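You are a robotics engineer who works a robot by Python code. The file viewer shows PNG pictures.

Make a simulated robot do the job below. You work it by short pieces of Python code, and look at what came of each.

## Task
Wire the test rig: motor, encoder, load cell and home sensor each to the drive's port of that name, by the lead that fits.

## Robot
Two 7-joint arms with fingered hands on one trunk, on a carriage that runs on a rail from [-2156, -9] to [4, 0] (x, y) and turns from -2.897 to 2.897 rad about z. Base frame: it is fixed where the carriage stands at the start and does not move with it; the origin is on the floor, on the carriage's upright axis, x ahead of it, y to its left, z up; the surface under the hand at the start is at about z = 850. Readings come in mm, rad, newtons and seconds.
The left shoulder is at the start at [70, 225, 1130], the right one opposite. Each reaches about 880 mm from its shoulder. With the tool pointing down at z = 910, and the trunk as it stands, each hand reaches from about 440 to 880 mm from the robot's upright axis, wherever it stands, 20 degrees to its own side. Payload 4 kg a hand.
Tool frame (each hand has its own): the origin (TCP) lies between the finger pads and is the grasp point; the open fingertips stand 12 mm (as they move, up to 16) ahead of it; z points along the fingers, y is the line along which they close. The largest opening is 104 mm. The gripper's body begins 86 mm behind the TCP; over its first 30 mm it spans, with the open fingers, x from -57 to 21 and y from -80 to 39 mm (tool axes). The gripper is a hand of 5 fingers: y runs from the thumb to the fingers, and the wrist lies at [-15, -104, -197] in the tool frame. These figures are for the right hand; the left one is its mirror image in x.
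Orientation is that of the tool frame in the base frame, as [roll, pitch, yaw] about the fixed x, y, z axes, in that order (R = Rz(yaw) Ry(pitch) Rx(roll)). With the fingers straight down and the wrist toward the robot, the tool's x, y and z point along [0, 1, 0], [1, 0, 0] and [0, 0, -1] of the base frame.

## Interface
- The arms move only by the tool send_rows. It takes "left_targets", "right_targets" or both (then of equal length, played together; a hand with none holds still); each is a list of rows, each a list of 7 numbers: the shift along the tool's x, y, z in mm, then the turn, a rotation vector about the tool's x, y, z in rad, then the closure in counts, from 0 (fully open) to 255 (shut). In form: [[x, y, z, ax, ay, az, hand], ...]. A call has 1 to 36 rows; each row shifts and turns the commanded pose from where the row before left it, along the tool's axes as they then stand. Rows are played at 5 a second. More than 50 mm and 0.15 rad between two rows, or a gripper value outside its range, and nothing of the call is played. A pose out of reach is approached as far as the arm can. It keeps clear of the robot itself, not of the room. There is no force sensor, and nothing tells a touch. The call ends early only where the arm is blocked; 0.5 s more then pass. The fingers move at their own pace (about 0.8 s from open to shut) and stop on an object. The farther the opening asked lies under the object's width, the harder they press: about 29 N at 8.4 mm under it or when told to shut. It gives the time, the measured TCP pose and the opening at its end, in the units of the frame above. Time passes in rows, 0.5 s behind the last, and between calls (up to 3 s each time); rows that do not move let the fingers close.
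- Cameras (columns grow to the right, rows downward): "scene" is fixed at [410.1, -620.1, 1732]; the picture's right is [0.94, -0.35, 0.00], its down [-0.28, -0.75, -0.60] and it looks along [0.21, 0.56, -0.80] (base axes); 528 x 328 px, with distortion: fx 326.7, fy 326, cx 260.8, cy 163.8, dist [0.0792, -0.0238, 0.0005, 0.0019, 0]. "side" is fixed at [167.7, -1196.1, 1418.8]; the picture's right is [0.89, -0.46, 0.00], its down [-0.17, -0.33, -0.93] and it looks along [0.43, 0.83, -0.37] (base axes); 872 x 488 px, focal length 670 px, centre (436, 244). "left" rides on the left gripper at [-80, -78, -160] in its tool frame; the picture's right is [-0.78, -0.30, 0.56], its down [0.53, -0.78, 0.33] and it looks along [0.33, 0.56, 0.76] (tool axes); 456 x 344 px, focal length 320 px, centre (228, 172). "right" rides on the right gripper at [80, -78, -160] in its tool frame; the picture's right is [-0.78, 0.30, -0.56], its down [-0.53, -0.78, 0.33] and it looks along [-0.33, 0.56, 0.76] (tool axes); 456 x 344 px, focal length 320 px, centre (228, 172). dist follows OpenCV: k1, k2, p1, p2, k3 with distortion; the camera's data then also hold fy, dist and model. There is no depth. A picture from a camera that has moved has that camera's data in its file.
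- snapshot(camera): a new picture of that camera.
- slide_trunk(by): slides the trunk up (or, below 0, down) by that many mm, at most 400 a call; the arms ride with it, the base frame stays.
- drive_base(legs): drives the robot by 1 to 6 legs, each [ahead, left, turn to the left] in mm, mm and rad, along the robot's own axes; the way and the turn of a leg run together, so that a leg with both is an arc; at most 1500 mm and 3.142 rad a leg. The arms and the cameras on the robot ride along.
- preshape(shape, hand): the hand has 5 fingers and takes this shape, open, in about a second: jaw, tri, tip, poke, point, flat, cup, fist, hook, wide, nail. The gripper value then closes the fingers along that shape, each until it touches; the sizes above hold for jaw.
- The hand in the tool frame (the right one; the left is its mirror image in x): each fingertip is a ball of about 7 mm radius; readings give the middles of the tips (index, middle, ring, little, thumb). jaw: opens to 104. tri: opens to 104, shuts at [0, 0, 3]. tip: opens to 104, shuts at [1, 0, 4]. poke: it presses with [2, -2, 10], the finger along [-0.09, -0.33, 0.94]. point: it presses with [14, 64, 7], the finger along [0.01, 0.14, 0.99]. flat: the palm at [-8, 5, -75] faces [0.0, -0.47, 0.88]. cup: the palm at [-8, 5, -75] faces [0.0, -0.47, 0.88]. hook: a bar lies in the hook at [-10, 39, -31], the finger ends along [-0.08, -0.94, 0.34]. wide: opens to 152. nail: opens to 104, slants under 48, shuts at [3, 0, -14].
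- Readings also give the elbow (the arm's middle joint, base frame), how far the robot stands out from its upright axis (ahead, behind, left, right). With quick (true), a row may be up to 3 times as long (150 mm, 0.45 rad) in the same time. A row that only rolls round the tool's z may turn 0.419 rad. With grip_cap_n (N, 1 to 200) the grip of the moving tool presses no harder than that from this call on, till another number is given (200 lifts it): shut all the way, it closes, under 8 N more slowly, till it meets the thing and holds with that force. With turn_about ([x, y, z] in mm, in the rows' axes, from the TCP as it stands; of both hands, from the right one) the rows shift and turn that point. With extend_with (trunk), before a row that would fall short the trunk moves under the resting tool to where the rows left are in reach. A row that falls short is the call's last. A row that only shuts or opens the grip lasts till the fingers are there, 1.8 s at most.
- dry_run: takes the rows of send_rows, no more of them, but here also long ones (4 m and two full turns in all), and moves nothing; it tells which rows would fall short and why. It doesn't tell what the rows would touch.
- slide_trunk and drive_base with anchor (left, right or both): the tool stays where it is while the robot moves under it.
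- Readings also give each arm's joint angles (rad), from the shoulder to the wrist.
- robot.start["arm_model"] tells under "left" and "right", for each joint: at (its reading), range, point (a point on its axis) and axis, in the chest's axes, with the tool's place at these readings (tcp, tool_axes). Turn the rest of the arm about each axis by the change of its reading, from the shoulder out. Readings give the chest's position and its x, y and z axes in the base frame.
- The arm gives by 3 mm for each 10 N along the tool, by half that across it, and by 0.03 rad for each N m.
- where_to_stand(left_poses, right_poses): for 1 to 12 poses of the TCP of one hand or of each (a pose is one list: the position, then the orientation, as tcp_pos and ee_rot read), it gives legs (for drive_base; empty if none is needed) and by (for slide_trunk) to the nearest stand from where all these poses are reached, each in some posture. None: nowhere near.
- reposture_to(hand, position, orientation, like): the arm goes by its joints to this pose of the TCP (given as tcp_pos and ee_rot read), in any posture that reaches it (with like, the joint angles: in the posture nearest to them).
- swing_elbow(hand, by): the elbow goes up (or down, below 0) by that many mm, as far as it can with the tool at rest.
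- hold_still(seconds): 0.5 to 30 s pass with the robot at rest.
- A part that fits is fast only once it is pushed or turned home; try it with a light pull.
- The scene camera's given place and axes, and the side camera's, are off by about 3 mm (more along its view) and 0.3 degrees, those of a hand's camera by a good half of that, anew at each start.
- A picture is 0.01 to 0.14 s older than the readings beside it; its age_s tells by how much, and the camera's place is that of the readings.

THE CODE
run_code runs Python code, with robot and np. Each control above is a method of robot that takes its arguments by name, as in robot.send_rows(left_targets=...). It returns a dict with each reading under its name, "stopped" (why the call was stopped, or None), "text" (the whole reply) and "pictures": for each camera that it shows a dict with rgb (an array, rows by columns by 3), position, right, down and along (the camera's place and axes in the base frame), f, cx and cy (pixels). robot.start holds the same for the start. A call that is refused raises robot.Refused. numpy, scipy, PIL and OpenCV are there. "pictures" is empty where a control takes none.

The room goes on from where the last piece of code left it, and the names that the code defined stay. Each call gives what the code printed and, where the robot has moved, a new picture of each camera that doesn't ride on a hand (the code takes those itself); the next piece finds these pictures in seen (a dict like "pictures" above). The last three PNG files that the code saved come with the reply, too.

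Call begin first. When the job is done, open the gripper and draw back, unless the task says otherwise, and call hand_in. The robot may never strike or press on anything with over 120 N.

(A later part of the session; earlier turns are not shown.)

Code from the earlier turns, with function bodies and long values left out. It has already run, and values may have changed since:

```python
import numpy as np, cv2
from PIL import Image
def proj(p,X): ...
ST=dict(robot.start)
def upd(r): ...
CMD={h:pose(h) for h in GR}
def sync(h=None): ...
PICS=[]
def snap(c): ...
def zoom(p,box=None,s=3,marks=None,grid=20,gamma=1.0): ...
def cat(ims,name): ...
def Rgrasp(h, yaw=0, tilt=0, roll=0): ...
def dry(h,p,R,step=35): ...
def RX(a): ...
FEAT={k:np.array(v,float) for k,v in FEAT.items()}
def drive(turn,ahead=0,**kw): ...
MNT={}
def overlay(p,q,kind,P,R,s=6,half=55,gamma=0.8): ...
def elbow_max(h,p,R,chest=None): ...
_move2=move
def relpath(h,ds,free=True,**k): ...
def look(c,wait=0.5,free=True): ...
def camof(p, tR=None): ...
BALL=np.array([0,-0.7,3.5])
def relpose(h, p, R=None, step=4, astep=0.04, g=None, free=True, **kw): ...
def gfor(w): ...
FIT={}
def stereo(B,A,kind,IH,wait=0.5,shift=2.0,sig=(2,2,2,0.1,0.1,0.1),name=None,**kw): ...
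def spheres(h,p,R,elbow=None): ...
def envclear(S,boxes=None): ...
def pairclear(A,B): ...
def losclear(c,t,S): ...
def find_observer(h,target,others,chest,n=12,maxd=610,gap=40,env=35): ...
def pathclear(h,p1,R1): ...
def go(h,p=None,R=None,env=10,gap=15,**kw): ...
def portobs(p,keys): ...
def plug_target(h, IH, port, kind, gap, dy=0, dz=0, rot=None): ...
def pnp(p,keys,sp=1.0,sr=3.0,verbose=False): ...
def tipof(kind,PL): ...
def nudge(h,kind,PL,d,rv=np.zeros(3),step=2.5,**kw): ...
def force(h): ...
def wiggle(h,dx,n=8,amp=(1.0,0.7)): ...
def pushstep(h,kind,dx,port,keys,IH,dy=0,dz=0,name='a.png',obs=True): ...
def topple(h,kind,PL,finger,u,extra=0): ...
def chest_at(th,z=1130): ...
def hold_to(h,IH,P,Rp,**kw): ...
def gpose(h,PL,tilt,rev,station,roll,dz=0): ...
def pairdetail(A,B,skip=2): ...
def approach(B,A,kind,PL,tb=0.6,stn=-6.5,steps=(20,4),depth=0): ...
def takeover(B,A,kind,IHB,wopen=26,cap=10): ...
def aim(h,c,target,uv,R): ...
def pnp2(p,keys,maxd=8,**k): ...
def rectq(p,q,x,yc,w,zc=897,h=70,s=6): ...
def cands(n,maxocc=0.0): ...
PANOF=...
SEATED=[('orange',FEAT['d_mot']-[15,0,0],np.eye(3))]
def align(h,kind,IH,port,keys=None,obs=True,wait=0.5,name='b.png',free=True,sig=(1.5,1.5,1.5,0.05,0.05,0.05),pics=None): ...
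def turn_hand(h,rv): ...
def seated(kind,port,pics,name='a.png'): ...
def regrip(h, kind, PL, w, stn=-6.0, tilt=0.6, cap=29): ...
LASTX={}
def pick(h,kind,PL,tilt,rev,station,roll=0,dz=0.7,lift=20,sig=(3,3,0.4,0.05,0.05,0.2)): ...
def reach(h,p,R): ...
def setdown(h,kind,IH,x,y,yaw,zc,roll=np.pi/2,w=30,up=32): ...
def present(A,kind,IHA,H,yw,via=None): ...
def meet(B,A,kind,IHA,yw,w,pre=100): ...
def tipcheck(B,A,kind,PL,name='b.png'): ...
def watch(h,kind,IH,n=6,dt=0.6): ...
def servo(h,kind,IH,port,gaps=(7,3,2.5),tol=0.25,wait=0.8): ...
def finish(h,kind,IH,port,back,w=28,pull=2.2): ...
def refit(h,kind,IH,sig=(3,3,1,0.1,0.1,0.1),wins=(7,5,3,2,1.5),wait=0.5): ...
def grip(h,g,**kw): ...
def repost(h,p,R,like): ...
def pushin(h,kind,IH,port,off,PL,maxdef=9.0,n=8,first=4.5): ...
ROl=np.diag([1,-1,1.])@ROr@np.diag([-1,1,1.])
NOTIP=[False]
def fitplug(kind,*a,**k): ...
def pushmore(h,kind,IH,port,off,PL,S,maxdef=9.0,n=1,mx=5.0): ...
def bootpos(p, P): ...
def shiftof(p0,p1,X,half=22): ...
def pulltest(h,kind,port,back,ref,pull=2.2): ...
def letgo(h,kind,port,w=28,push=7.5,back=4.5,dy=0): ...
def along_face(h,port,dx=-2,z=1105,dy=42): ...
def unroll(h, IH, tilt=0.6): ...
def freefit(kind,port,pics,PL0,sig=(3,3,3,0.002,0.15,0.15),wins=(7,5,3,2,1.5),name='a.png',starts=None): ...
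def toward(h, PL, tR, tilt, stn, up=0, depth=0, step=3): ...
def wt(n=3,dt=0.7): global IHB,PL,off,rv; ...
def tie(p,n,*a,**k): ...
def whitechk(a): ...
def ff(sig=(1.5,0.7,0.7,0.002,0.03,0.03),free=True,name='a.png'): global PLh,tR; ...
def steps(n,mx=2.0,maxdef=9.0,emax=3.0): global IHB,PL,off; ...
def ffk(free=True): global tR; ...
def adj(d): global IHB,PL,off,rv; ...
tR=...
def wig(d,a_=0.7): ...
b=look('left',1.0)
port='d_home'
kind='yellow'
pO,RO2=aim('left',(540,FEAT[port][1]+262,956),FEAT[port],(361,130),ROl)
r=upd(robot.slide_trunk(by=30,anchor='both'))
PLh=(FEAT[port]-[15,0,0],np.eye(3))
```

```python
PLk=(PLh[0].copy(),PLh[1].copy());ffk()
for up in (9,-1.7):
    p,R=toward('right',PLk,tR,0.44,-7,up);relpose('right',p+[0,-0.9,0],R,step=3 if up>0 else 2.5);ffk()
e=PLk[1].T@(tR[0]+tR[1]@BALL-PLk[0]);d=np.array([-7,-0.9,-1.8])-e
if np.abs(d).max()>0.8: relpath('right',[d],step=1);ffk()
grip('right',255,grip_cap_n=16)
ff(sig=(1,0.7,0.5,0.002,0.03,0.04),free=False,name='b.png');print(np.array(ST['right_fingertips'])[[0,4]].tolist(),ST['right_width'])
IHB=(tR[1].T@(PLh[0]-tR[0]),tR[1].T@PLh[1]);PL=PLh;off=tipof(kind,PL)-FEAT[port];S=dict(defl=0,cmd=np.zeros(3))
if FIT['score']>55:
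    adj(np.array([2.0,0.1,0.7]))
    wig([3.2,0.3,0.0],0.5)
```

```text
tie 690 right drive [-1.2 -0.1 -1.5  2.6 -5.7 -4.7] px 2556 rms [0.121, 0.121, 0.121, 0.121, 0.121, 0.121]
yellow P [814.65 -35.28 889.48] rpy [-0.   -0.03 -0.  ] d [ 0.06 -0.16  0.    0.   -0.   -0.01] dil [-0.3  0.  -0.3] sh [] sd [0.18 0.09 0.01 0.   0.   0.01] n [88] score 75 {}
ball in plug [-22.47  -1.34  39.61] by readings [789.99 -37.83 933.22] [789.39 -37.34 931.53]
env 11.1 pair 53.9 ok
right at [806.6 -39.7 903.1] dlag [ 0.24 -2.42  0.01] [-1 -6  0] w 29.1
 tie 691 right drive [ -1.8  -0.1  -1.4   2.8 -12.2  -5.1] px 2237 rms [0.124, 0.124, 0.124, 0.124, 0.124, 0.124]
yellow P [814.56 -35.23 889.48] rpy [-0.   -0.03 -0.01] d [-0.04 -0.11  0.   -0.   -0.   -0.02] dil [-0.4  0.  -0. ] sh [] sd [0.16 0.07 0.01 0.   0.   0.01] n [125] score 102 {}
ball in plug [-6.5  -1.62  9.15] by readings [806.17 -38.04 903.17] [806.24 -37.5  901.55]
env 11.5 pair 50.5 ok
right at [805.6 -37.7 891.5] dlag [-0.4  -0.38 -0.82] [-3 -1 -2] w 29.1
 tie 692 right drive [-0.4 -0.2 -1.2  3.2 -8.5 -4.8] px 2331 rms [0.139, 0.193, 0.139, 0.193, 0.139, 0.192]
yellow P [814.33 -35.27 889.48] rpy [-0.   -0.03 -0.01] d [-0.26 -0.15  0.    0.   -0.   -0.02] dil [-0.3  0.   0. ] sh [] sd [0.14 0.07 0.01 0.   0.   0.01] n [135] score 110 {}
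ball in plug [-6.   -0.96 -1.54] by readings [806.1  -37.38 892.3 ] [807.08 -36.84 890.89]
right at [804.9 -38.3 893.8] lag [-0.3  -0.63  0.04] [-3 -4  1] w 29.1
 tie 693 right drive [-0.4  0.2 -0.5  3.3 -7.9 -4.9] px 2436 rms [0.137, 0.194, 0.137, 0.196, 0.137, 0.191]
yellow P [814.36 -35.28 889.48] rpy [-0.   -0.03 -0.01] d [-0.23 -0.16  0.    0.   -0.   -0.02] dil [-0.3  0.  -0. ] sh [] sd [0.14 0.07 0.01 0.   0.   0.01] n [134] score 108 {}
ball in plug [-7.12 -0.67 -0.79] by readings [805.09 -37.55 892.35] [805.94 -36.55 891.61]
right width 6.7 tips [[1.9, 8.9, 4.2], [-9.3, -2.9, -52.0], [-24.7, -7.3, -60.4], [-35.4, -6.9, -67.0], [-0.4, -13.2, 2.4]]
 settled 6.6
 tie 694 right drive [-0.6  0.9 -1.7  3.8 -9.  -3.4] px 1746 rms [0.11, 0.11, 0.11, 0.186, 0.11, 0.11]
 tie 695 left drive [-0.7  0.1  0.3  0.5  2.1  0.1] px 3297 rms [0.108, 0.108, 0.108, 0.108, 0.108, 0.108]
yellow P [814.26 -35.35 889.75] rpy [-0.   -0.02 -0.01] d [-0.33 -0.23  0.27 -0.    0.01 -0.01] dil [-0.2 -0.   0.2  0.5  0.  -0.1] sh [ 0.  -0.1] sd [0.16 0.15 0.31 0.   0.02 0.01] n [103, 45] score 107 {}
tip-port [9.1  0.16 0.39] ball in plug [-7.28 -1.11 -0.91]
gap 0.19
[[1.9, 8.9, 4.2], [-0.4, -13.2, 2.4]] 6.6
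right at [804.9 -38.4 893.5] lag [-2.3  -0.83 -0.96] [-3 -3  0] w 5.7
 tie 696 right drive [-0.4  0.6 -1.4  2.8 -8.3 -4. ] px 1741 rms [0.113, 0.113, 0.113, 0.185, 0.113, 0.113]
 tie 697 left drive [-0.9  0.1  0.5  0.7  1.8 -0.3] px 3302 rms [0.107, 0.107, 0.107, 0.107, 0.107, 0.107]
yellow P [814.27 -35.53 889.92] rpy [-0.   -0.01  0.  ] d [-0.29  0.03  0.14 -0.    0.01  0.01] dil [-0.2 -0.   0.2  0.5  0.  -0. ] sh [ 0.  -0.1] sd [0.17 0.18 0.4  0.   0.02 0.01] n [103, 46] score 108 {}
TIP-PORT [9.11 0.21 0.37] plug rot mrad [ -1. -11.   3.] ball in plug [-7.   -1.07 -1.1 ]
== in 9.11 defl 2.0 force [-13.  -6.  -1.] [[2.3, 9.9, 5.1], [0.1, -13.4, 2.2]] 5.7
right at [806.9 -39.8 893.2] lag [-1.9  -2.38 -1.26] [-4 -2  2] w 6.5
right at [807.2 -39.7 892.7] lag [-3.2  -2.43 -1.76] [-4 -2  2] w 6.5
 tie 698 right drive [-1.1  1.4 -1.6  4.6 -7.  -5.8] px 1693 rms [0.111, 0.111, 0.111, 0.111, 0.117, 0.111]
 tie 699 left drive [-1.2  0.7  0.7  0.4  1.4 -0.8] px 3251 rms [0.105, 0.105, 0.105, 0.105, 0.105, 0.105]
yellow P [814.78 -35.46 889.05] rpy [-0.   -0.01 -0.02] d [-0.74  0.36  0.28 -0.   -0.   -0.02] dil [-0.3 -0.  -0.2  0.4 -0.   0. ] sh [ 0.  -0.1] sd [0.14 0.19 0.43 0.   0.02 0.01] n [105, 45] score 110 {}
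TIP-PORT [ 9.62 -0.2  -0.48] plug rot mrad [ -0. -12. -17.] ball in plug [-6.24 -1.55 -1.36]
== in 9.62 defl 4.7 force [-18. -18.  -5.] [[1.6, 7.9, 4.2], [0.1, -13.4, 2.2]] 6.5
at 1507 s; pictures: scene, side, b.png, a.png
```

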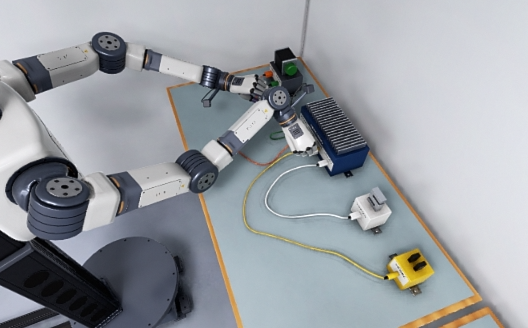

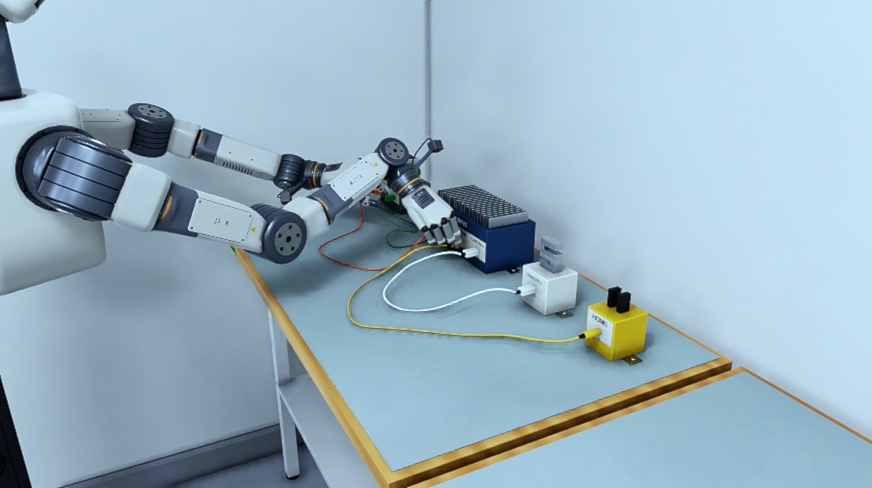

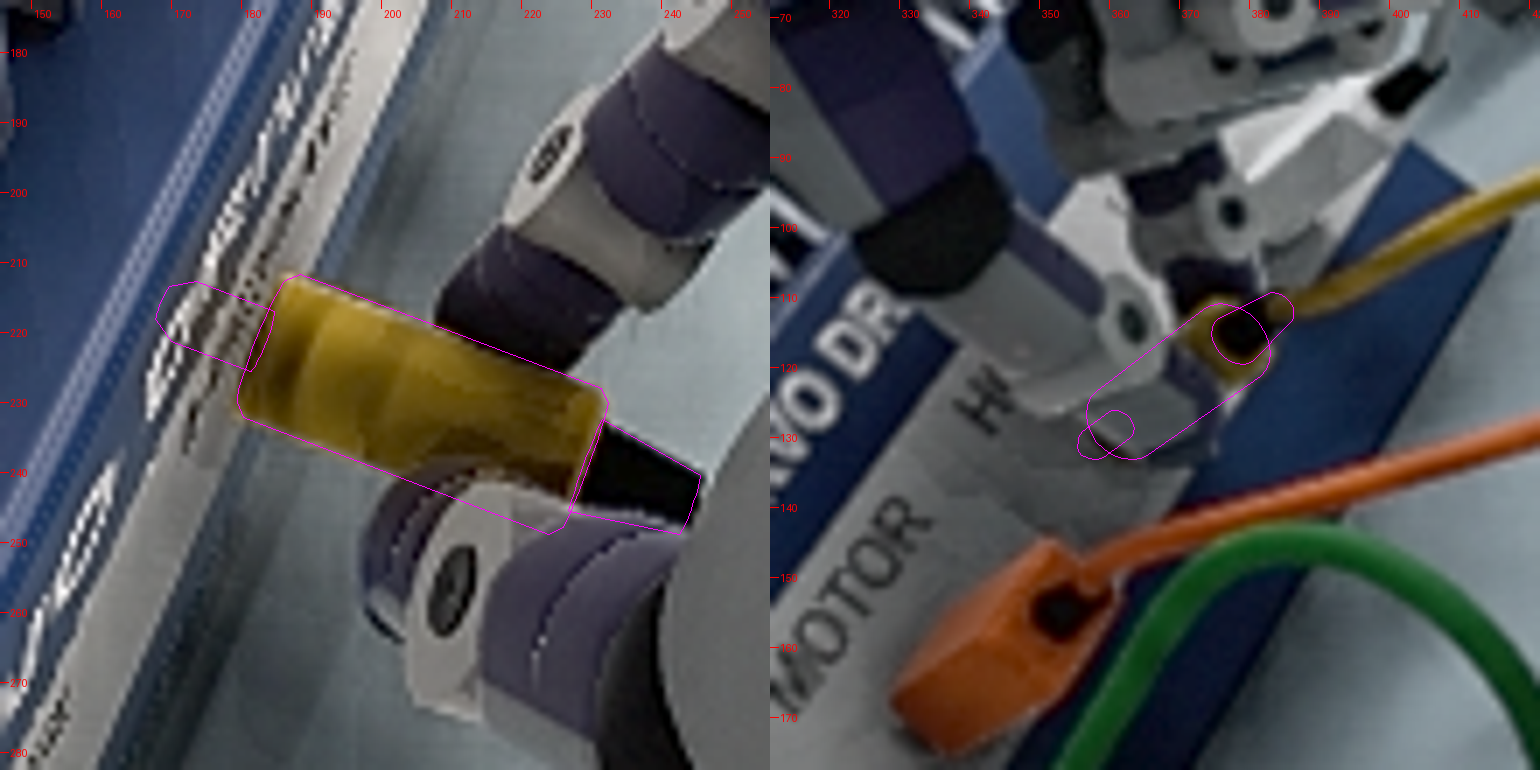

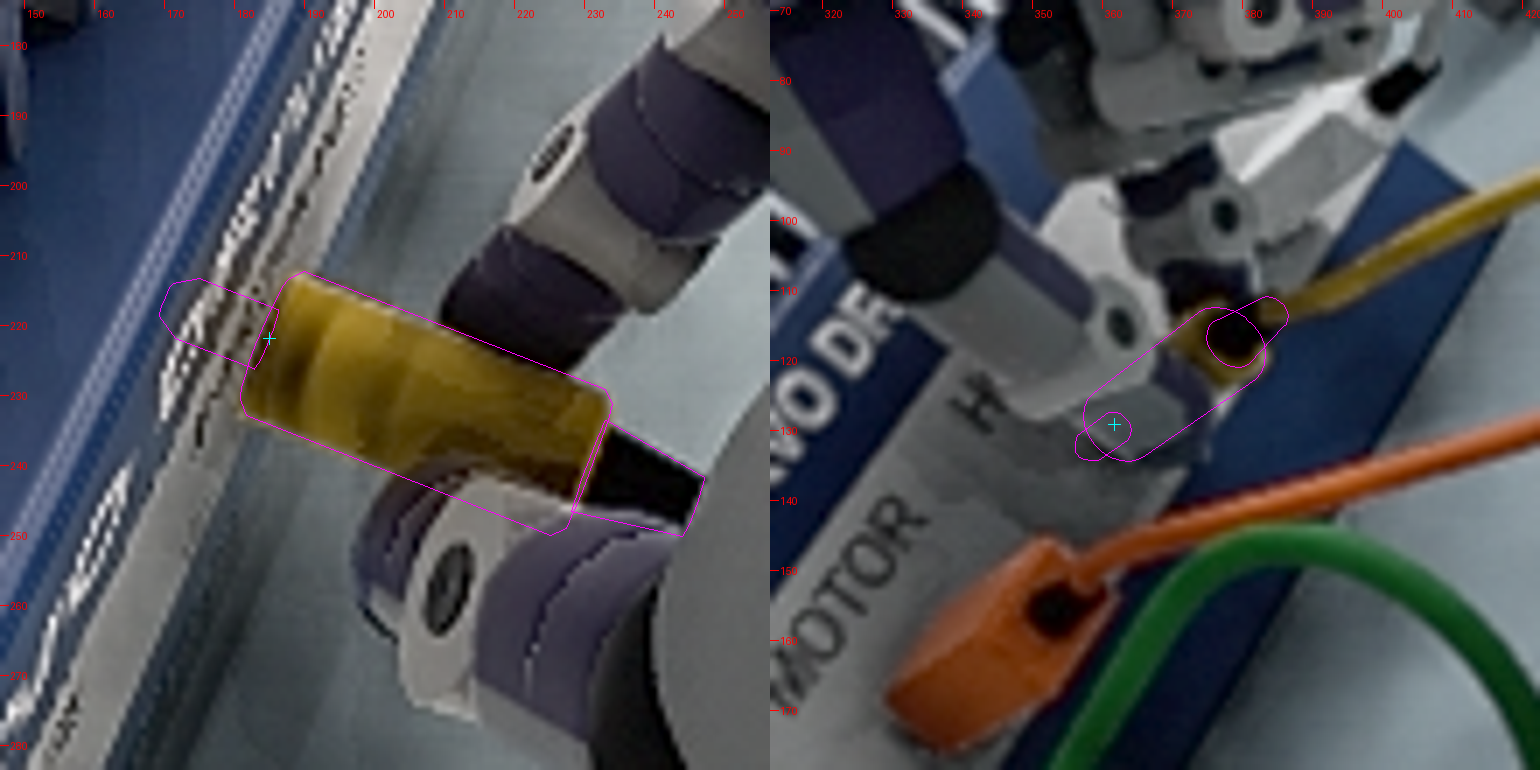

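```python
import inspect
relpath('right',[[-4.8,-0.3,0.3]],step=1.5,free=False)
grip('right',gfor(26))
print(ST['right_width'])
relpath('right',[[-8,0,27],[-25,0,33]],step=6)
PLh=(FEAT[port]-[15,0,0],np.eye(3));LASTX.clear();ff(sig=(3,0.7,0.7,0.002,0.05,0.05))
```

```text
right at [805.4 -39.3 893.3] lag [-0.2  -1.73 -1.46] [-4 -4  4] w 6.5
right width 31.3 tips [[0.1, 20.8, 4.6], [-8.0, -2.9, -48.3], [-24.9, -6.6, -55.5], [-36.4, -7.6, -62.8], [0.0, -21.8, 1.3]]
31.3
right at [772.9 -38.  953.8] lag [ 0.3  -0.43 -0.96] [-4 -3  0] w 31.3
 tie 700 right drive [ 0.1 -0.3 -0.9  2.8 -3.6 -4.8] px 1961 rms [0.095, 0.095, 0.095, 0.099, 0.095, 0.095]
 tie 701 left drive [-0.8  0.7 -0.   0.2  1.8  0.4] px 4547 rms [0.074]
yellow P [814.53 -35.37 889.85] rpy [-0.   -0.01  0.01] d [ 0.07  0.3   0.03  0.   -0.01  0.01] dil [ 0.   0.  -0.  -0.3  0.  -0. ] sh [0. 0.] sd [0.15 0.12 0.27 0.   0.01 0.01] n [110, 71] score 146 {}
tip-port [9.37 0.62 0.3 ] ball in plug [-39.3   -1.16  59.86]
gap -0.07
at 1513 s; pictures: scene, side, a.png
```

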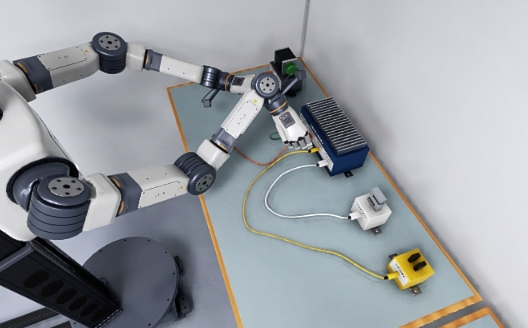

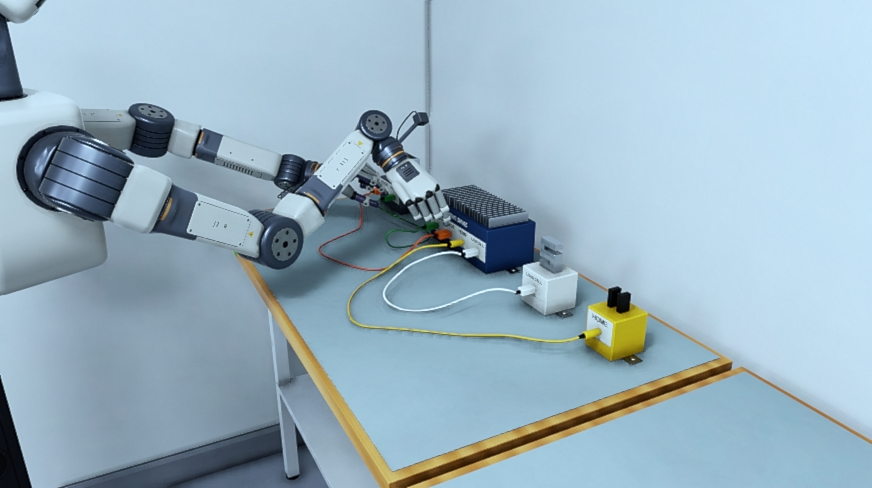

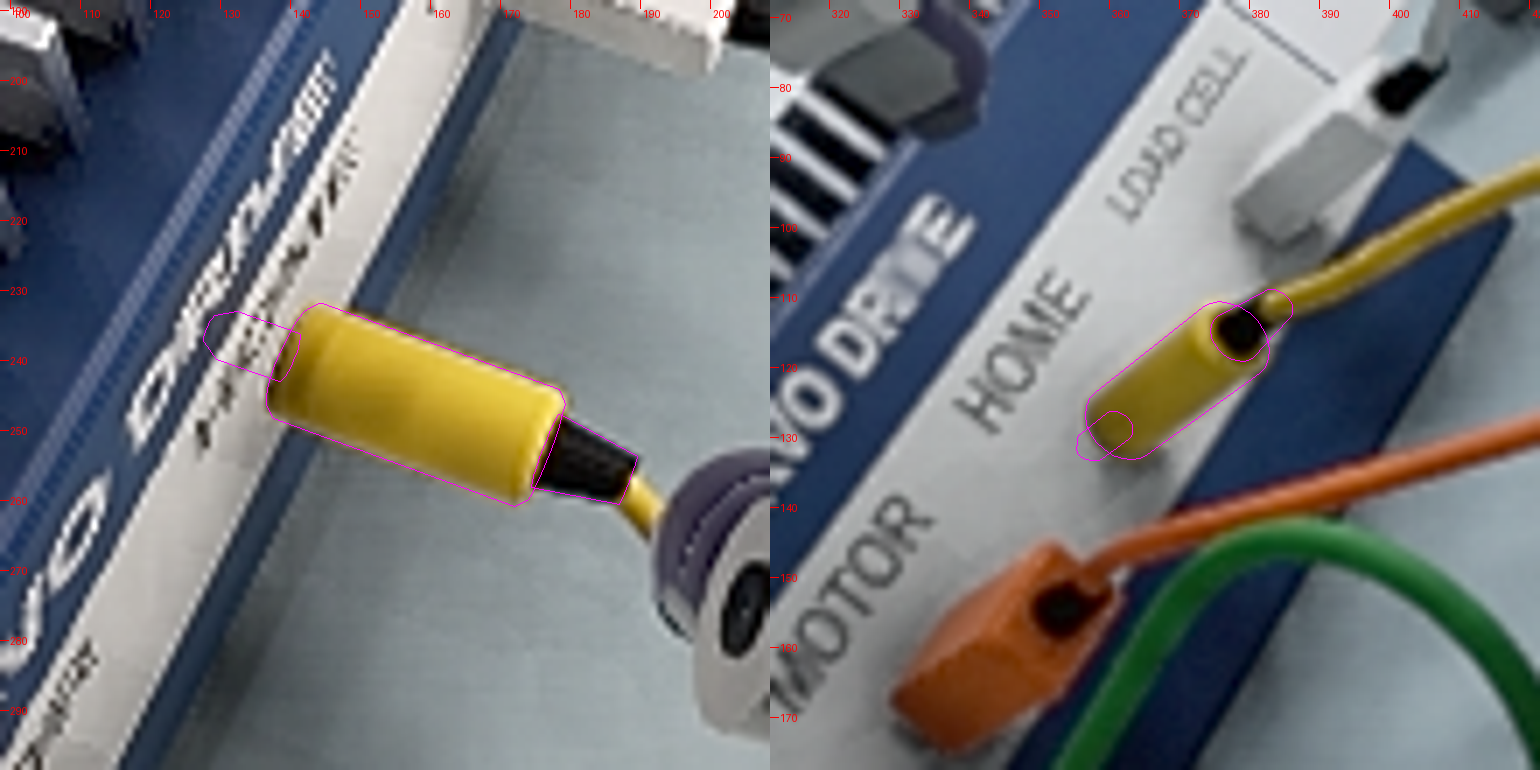

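```python
from scipy.spatial.transform import Rotation as Rot
for h in ('left','right'):
    print(h,CMD[h][0].round(1),Rot.from_matrix(CMD[h][1]).as_euler('xyz').round(2))
print({k:v for k,v in ST.items() if k not in('text','pictures')})
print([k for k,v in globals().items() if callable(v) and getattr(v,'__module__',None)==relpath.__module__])
```

```text
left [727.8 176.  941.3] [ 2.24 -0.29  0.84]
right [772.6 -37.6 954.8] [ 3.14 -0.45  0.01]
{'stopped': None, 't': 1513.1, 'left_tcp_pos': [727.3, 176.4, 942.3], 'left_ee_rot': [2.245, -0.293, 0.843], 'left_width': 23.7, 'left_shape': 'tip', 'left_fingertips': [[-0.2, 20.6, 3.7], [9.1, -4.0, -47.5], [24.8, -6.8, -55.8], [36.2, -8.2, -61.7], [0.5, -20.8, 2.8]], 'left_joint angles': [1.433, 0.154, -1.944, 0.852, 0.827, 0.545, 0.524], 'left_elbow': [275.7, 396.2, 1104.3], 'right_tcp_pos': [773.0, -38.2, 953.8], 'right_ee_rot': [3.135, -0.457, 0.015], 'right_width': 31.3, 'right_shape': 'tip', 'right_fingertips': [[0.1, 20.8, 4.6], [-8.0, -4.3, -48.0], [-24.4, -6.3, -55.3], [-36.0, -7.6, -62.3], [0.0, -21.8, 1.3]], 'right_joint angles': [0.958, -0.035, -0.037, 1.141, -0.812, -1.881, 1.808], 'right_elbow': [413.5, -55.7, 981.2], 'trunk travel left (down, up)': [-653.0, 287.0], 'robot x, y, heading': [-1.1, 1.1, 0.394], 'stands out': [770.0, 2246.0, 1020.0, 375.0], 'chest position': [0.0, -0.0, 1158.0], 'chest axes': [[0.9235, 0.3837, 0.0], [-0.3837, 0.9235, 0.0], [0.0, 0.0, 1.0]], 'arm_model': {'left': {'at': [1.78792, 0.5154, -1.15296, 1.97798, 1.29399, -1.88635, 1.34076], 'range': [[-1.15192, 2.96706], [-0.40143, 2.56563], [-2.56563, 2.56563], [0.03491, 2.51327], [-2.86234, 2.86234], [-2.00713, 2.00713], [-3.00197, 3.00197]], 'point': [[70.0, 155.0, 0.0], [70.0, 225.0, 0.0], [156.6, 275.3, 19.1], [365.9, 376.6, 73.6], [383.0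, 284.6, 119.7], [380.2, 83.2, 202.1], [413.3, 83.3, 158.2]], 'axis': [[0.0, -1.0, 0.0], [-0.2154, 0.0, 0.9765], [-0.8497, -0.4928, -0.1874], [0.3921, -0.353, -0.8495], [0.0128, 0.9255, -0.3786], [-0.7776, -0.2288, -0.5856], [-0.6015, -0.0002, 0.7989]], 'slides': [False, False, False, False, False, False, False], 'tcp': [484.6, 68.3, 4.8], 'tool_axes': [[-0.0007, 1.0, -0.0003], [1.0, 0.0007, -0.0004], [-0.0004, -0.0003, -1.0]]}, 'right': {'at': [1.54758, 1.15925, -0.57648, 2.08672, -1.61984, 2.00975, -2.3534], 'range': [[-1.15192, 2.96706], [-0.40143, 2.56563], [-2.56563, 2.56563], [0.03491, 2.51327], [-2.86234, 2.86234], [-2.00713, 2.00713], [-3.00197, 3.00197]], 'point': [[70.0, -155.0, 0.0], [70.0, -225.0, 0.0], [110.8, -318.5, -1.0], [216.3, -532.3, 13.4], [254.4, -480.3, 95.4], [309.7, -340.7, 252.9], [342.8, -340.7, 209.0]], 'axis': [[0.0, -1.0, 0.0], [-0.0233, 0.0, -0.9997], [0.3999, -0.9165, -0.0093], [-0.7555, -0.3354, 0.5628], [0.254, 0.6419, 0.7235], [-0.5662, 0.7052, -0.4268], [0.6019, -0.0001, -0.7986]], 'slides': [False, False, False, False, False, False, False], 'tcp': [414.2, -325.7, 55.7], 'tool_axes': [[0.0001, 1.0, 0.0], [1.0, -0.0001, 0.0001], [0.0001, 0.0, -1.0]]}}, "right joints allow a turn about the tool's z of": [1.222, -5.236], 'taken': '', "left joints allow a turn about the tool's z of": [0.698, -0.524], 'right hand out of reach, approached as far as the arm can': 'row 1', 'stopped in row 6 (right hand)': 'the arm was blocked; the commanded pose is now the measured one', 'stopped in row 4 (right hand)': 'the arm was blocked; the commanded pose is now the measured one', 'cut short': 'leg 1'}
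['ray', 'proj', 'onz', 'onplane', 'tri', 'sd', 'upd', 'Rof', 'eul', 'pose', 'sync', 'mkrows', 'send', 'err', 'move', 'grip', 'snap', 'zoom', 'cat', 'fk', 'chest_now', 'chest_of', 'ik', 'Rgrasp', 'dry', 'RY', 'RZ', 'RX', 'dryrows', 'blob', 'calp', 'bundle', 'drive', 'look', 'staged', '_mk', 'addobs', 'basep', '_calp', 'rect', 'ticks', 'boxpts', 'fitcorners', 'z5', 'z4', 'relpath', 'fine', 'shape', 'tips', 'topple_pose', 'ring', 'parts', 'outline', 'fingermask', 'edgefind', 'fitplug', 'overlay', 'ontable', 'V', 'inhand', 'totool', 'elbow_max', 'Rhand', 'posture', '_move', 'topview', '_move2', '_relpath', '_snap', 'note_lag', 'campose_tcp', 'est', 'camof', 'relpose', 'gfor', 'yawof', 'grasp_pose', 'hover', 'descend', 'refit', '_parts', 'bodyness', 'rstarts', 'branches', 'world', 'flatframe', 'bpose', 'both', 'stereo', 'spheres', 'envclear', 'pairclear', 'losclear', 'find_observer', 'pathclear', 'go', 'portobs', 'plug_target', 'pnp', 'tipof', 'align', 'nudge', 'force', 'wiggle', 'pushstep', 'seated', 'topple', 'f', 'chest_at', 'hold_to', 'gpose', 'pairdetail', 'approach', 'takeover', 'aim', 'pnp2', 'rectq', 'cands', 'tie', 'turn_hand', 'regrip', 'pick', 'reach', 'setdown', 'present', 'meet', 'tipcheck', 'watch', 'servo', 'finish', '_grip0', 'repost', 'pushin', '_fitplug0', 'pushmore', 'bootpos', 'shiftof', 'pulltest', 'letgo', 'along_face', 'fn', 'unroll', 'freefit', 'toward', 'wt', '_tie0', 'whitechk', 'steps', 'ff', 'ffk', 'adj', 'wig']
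at 1513 s; pictures: none, as the robot has not moved
```

```python
go('right',[720,-90,1030])
print(ST['right_elbow'])
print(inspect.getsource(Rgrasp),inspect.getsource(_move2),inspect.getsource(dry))
print(SEATED, PANOF)
```

```text
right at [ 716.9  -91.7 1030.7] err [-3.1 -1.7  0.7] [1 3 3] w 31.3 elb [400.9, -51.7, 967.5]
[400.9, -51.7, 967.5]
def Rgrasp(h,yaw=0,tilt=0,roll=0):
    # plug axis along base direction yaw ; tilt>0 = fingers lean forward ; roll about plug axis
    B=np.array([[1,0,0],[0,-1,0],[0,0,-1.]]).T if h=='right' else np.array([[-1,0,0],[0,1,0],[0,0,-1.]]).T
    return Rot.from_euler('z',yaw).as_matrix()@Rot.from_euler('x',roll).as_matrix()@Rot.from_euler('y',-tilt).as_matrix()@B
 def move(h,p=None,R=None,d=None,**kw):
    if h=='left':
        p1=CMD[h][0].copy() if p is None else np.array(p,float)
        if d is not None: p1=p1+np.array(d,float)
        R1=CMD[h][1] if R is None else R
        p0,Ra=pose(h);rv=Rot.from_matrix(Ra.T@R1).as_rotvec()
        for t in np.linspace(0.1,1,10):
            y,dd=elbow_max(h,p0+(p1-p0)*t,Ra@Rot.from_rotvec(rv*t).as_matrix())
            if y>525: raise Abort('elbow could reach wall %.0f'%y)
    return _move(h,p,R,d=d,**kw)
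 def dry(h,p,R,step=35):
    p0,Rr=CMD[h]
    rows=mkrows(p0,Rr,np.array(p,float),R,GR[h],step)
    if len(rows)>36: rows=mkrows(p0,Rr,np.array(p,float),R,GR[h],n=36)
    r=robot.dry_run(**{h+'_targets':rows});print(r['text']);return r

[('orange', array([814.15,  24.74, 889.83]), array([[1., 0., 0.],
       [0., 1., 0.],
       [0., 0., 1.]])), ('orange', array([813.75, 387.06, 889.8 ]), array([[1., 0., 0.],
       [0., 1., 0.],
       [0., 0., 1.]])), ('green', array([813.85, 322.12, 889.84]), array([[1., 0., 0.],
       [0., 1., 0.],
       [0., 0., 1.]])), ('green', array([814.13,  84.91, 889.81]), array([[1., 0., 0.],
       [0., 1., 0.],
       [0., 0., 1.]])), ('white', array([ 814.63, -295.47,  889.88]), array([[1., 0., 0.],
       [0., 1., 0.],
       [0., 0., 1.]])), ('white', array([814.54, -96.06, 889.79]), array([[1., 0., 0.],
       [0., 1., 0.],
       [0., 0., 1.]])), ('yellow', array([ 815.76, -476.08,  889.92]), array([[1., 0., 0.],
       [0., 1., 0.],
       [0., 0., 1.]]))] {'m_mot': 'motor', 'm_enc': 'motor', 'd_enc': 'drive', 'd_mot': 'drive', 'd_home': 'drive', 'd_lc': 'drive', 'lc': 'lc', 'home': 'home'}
at 1515 s; pictures: scene, side
```

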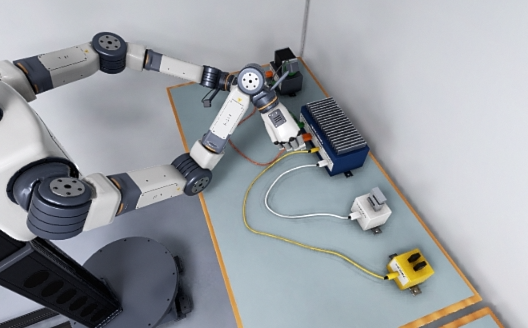

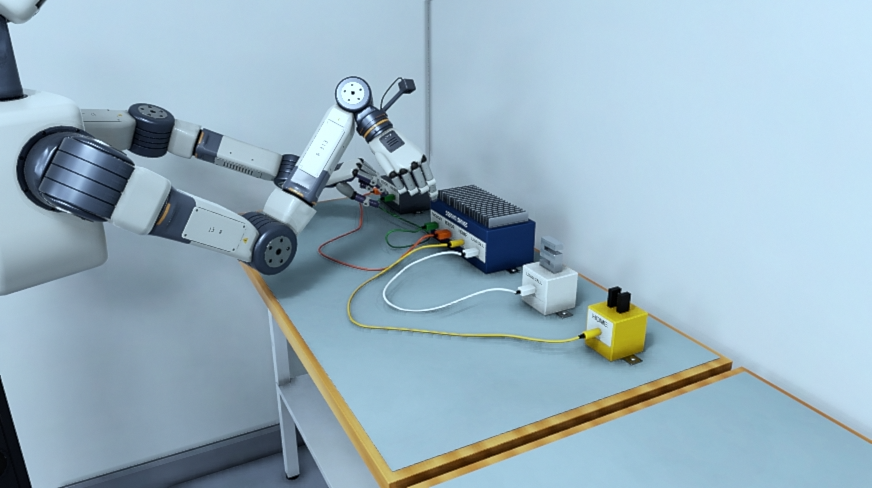

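```python
r=upd(robot.slide_trunk(by=70));sync()
print(ST['left_tcp_pos'],ST['left_elbow'],ST['right_tcp_pos'],ST['right_elbow'],ST['chest position'])
for p,R in (([755,350,975],Rgrasp('left',0,0.55)),([755,350,975],Rgrasp('left',0.3,0.55))):
    dry('left',p,R);print(pathclear('left',np.array(p,float),R),elbow_max('left',np.array(p,float),R))
```

```text
[727.2, 176.6, 1010.9] [273.1, 395.2, 1173.3] [718.1, -90.3, 1100.1] [401.7, -47.7, 1039.4] [1.0, 0.4, 1227.4]
left hand would fall short: row 20 (row 20: the arm is stretched; short by 3.0 mm and 0.052 rad; the last pose is in reach with the trunk moved by -50.0 mm; with extend_with the robot looks for a place from which the rows are in reach)
left fingertips at the last pose, as now bent (base frame): [[757.0, 371.0, 974.0], [722.0, 346.0, 1013.0], [704.0, 343.0, 1012.0], [692.0, 342.0, 1011.0], [756.0, 329.0, 975.0]]
(array([107.2 , 110.01, 106.58, 102.07,  93.78,  83.45,  74.95,  68.87,  65.71,  64.2 ,  63.18,  62.63,  62.41,  62.36,  62.43]), array([178.51, 179.97, 168.22, 156.67, 146.26, 138.16, 133.64, 133.93, 133.08, 137.07, 141.83, 144.53, 142.48, 143.91, 146.59])) (np.float64(240.6347027719456), np.float64(666.4378785065767))
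left hand would fall short: row 20, 21, 22 (row 20: the arm is stretched; short by 6.0 mm and 0.087 rad; no clear posture reaches the last pose from here; with extend_with the robot looks for a place from which the rows are in reach)
left fingertips at the last pose, as now bent (base frame): [[751.0, 371.0, 974.0], [725.0, 337.0, 1013.0], [708.0, 328.0, 1012.0], [697.0, 324.0, 1011.0], [762.0, 331.0, 975.0]]
(array([107.2 , 110.2 , 108.14, 104.68,  93.59,  83.55,  75.54,  70.15,  67.76,  66.73,  66.19,  66.12,  66.03,  62.06,  58.07]), array([178.51, 178.36, 164.65, 150.92, 138.36, 128.48, 123.01, 123.57, 123.68, 124.22, 118.37, 116.06, 116.44, 119.36, 127.32])) (np.float64(226.0352496632326), np.float64(702.1705538547294))
at 1516 s; pictures: scene, side
```

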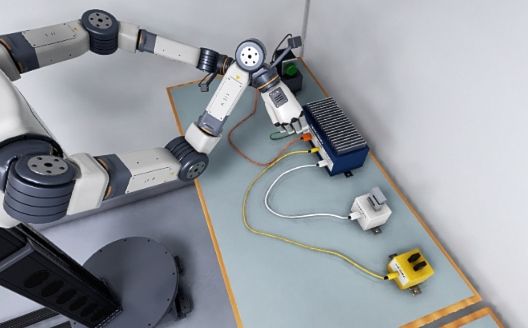

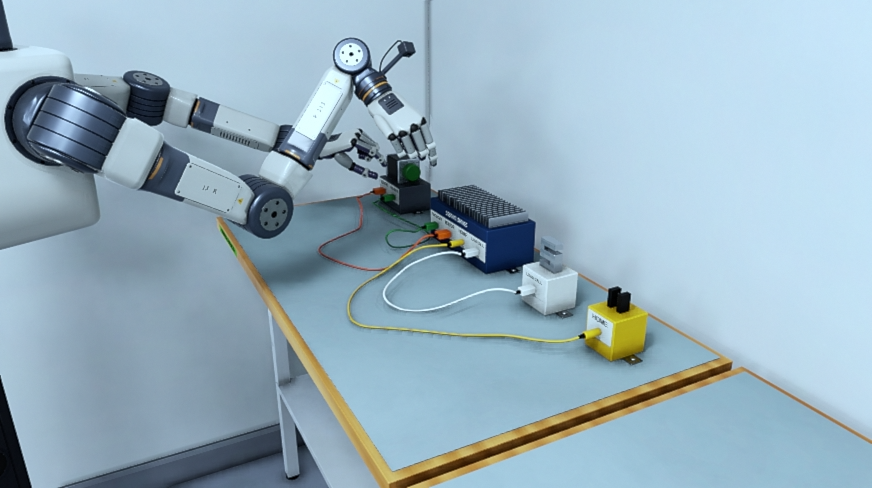

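```python
T,Mm=MNT['left']
def uvof(p,R,X):
    c=np.array(p)+R@T;v=(R@Mm).T@(np.array(X)-c);return (np.array([228,172])+320*v[:2]/v[2]).round(),c.round()
for p,R in (([730,340,985],Rgrasp('left',0,0.55)),([735,340,985],Rgrasp('left',-0.3,0.55)),([735,335,980],Rgrasp('left',-0.15,0.6))):
    print(uvof(p,R,[815,387,890]),uvof(p,R,[815,322,890]))
    dry('left',p,R);e,c=pathclear('left',np.array(p,float),R);print(e.min(),c.min(),elbow_max('left',np.array(p,float),R))
```

```text
(array([310., 203.]), array([ 714.,  263., 1163.])) (array([344., 267.]), array([ 714.,  263., 1163.]))
every row is in reach
left fingertips at the last pose, as now bent (base frame): [[732.0, 361.0, 984.0], [697.0, 336.0, 1023.0], [679.0, 333.0, 1022.0], [667.0, 332.0, 1021.0], [731.0, 319.0, 984.0]]
80.90177775853653 122.66907493167318 (np.float64(318.08415285557305), np.float64(640.2372247480565))
(array([279., 191.]), array([ 697.,  271., 1163.])) (array([327., 242.]), array([ 697.,  271., 1163.]))
every row is in reach
left fingertips at the last pose, as now bent (base frame): [[743.0, 360.0, 984.0], [702.0, 346.0, 1023.0], [684.0, 348.0, 1022.0], [672.0, 351.0, 1021.0], [730.0, 320.0, 984.0]]
75.51222785745432 137.20594206450977 (np.float64(368.68583074938397), np.float64(621.125508291248))
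(array([285., 193.]), array([ 699.,  262., 1157.])) (array([325., 251.]), array([ 699.,  262., 1157.]))
every row is in reach
left fingertips at the last pose, as now bent (base frame): [[740.0, 356.0, 979.0], [700.0, 336.0, 1017.0], [682.0, 336.0, 1014.0], [669.0, 337.0, 1013.0], [733.0, 314.0, 980.0]]
76.36163478755067 132.11968579899417 (np.float64(350.749333285519), np.float64(625.1095125908525))
at 1516 s; pictures: scene, side
```

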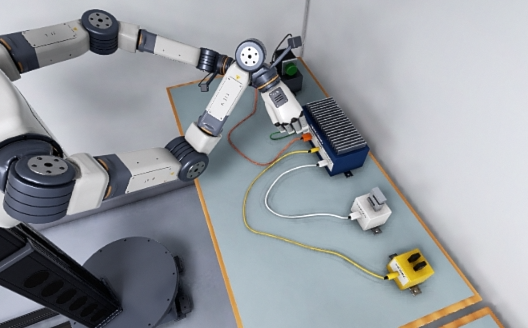

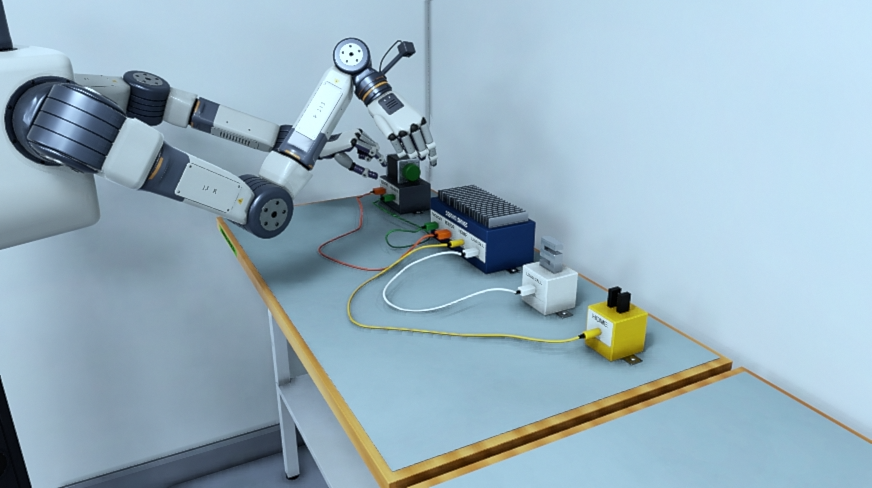

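```python
go('left',[735,340,985],Rgrasp('left',-0.3,0.55))
a=look('left',0.8)
pl=[s for s in SEATED if s[1][1]>300]
q=tie(a,'motor',pl)
ims=[]
for s in pl:
    NOTIP[0]=True
    try: P=fitplug(s[0],[(a,q)],s[1],s[2],sig=(3,0.5,0.3,0.002,0.03,0.03),wins=(4,3,2,1.5))
    finally: NOTIP[0]=False
    ims.append(overlay(a,q,s[0],*P,s=7,gamma=0.7))
cat(ims,'a.png')
Image.fromarray(a['rgb']).resize((1368,1032),Image.LANCZOS).save('b.png')
```

```text
left at [734.5 339.7 985.4] err [-0.5 -0.3  0.4] [ 4 -7 -5] w 23.7 elb [278.9, 293.7, 1078.3]
 tie 702 left motor [ 0.1 -0.1  0.9  2.2 -4.  -4.3] px 1792 rms [0.064]
orange P [813.59 387.05 889.79] rpy [-0.    0.01 -0.01] d [-0.16 -0.01 -0.   -0.    0.01 -0.01] dil [ 0.3  0.  -0.1] sh [] sd [0.25 0.18 0.29 0.   0.03 0.01] n [85] score 73 {}
green P [813.73 321.93 889.82] rpy [-0.  0.  0.] d [-0.12 -0.19 -0.02 -0.    0.    0.  ] dil [-0.   0.  -0.1] sh [] sd [0.28 0.13 0.3  0.   0.03 0.01] n [85] score 71 {}
at 1521 s; pictures: scene, side, a.png, b.png
```

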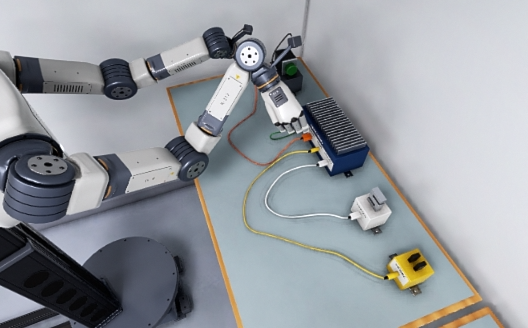

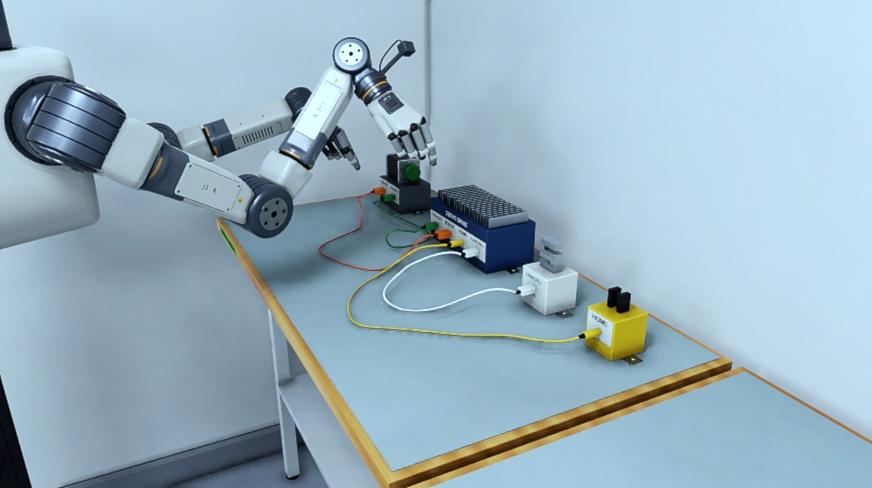

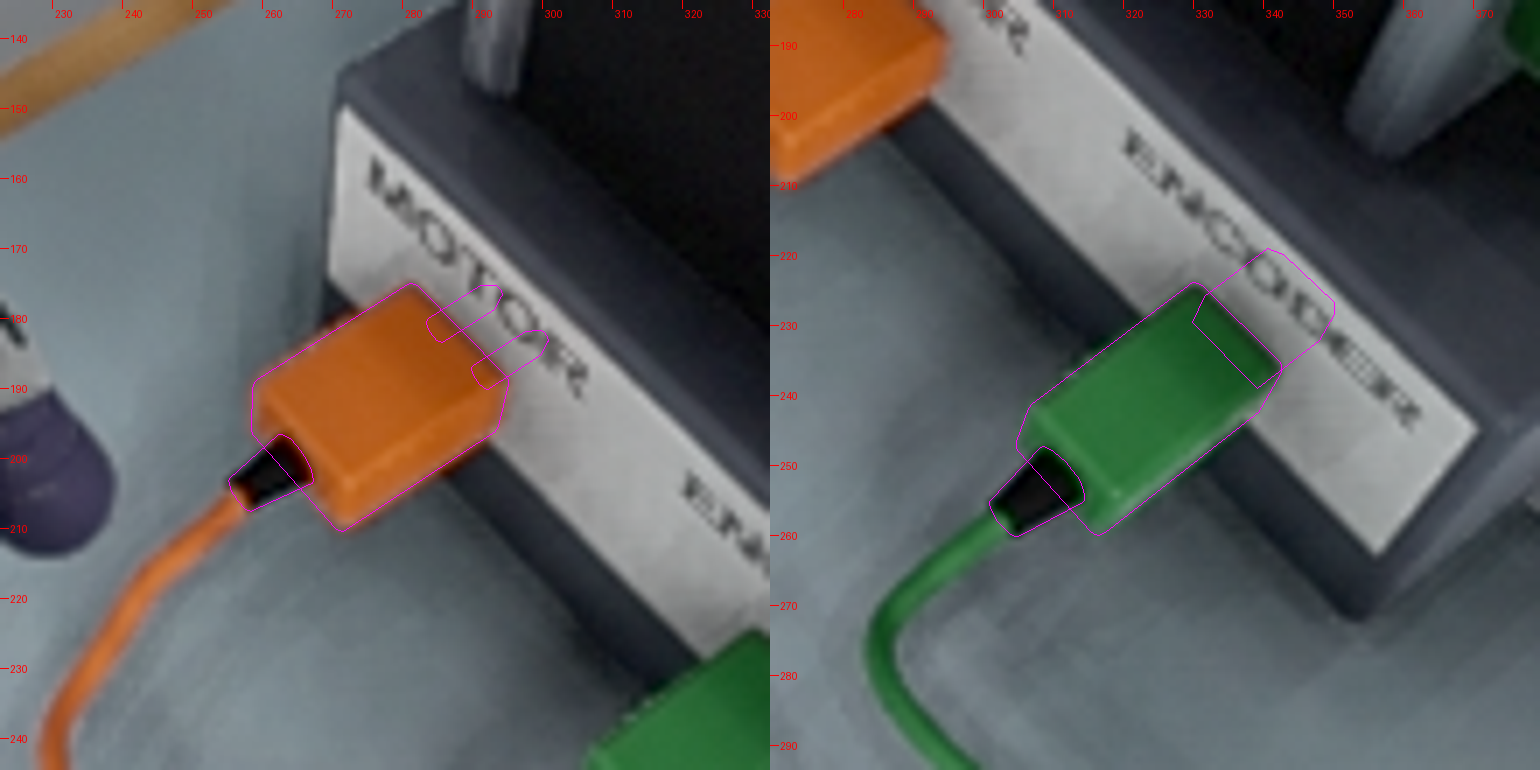

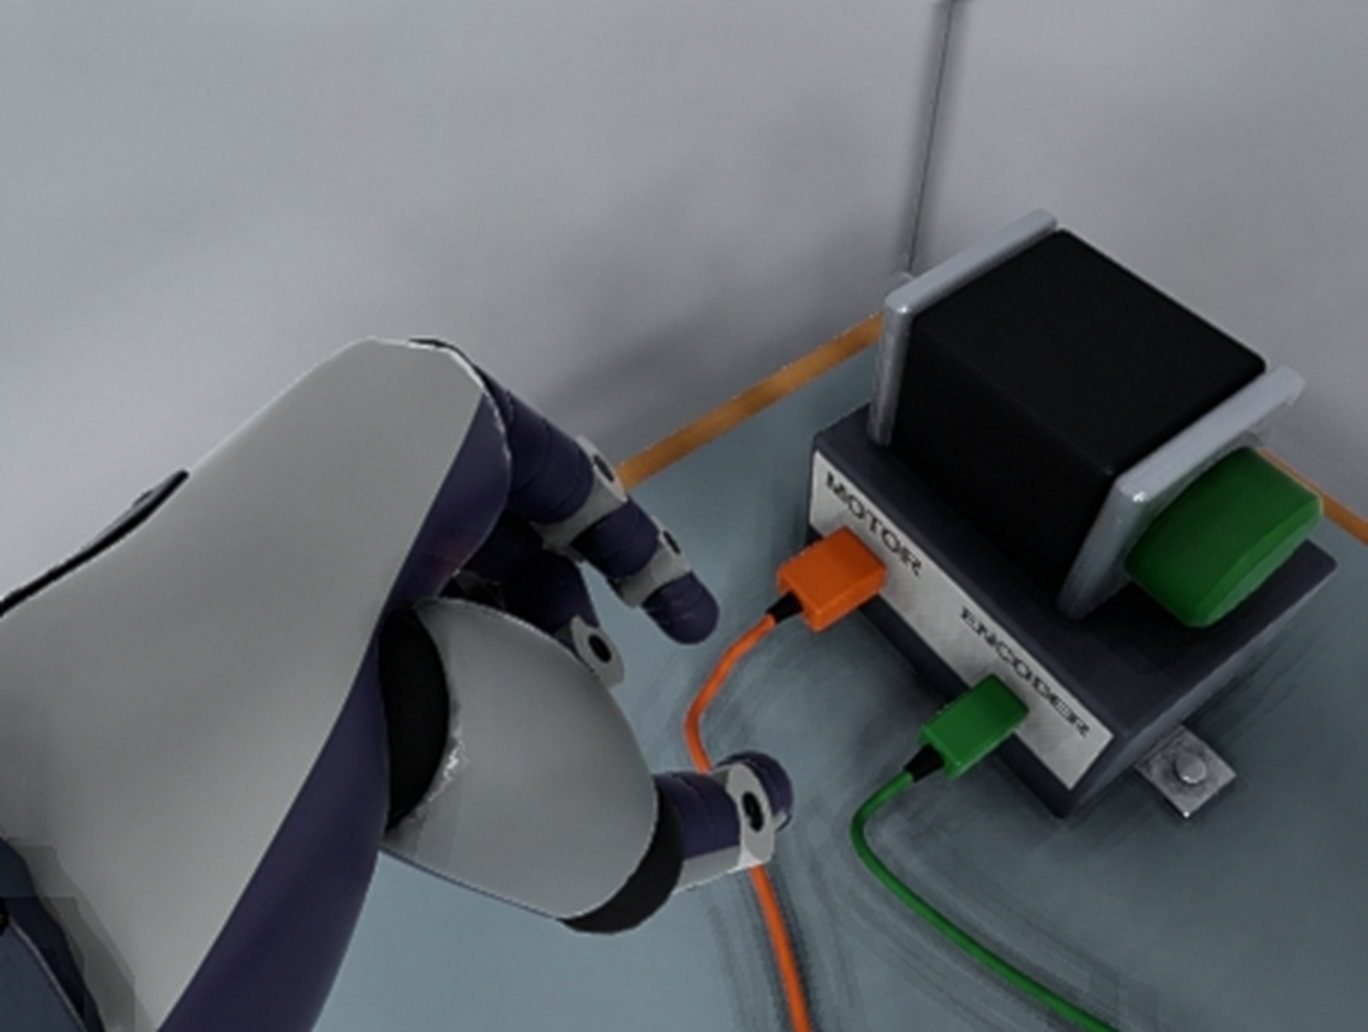

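```python
go('left',[670,310,1090])
go('right',[660,-140,1120])
grip('left',0);grip('right',0)
upd(robot.hold_still(seconds=3))
print(ST['left_tcp_pos'],ST['left_elbow'],ST['left_width'],ST['right_tcp_pos'],ST['right_elbow'],ST['right_width'])
p=snap('side');s=snap('scene')
Image.fromarray(p['rgb'][150:390,300:680]).resize((1520,960),Image.LANCZOS).save('a.png')
a=look('right',0.5);b=look('left',0)
Image.fromarray(np.hstack([a['rgb'],b['rgb']])).resize((1824,688),Image.LANCZOS).save('b.png')
```

```text
left at [ 670.8  309.7 1092.8] err [ 0.8 -0.3  2.8] [1 3 4] w 23.7 elb [272.6, 346.0, 1094.2]
right at [ 658.7 -138.8 1119.7] err [-1.3  1.2 -0.3] [0 0 0] w 31.3 elb [383.0, -37.2, 1019.1]
left width 103.4 tips [[-0.1, 57.3, 1.8], [8.6, -3.5, -47.1], [24.8, -6.8, -55.8], [36.2, -8.2, -61.7], [-0.3, -59.4, 1.4]]
right width 92.5 tips [[0.0, 58.9, 2.1], [-8.0, -4.3, -48.0], [-24.4, -6.3, -55.3], [-36.0, -7.6, -62.3], [-0.7, -60.4, 1.6]]
[670.5, 309.7, 1093.1] [271.8, 346.9, 1094.8] 103.3 [658.6, -139.0, 1119.9] [383.0, -37.2, 1019.1] 92.5
at 1538 s; pictures: scene, side, a.png, b.png
```

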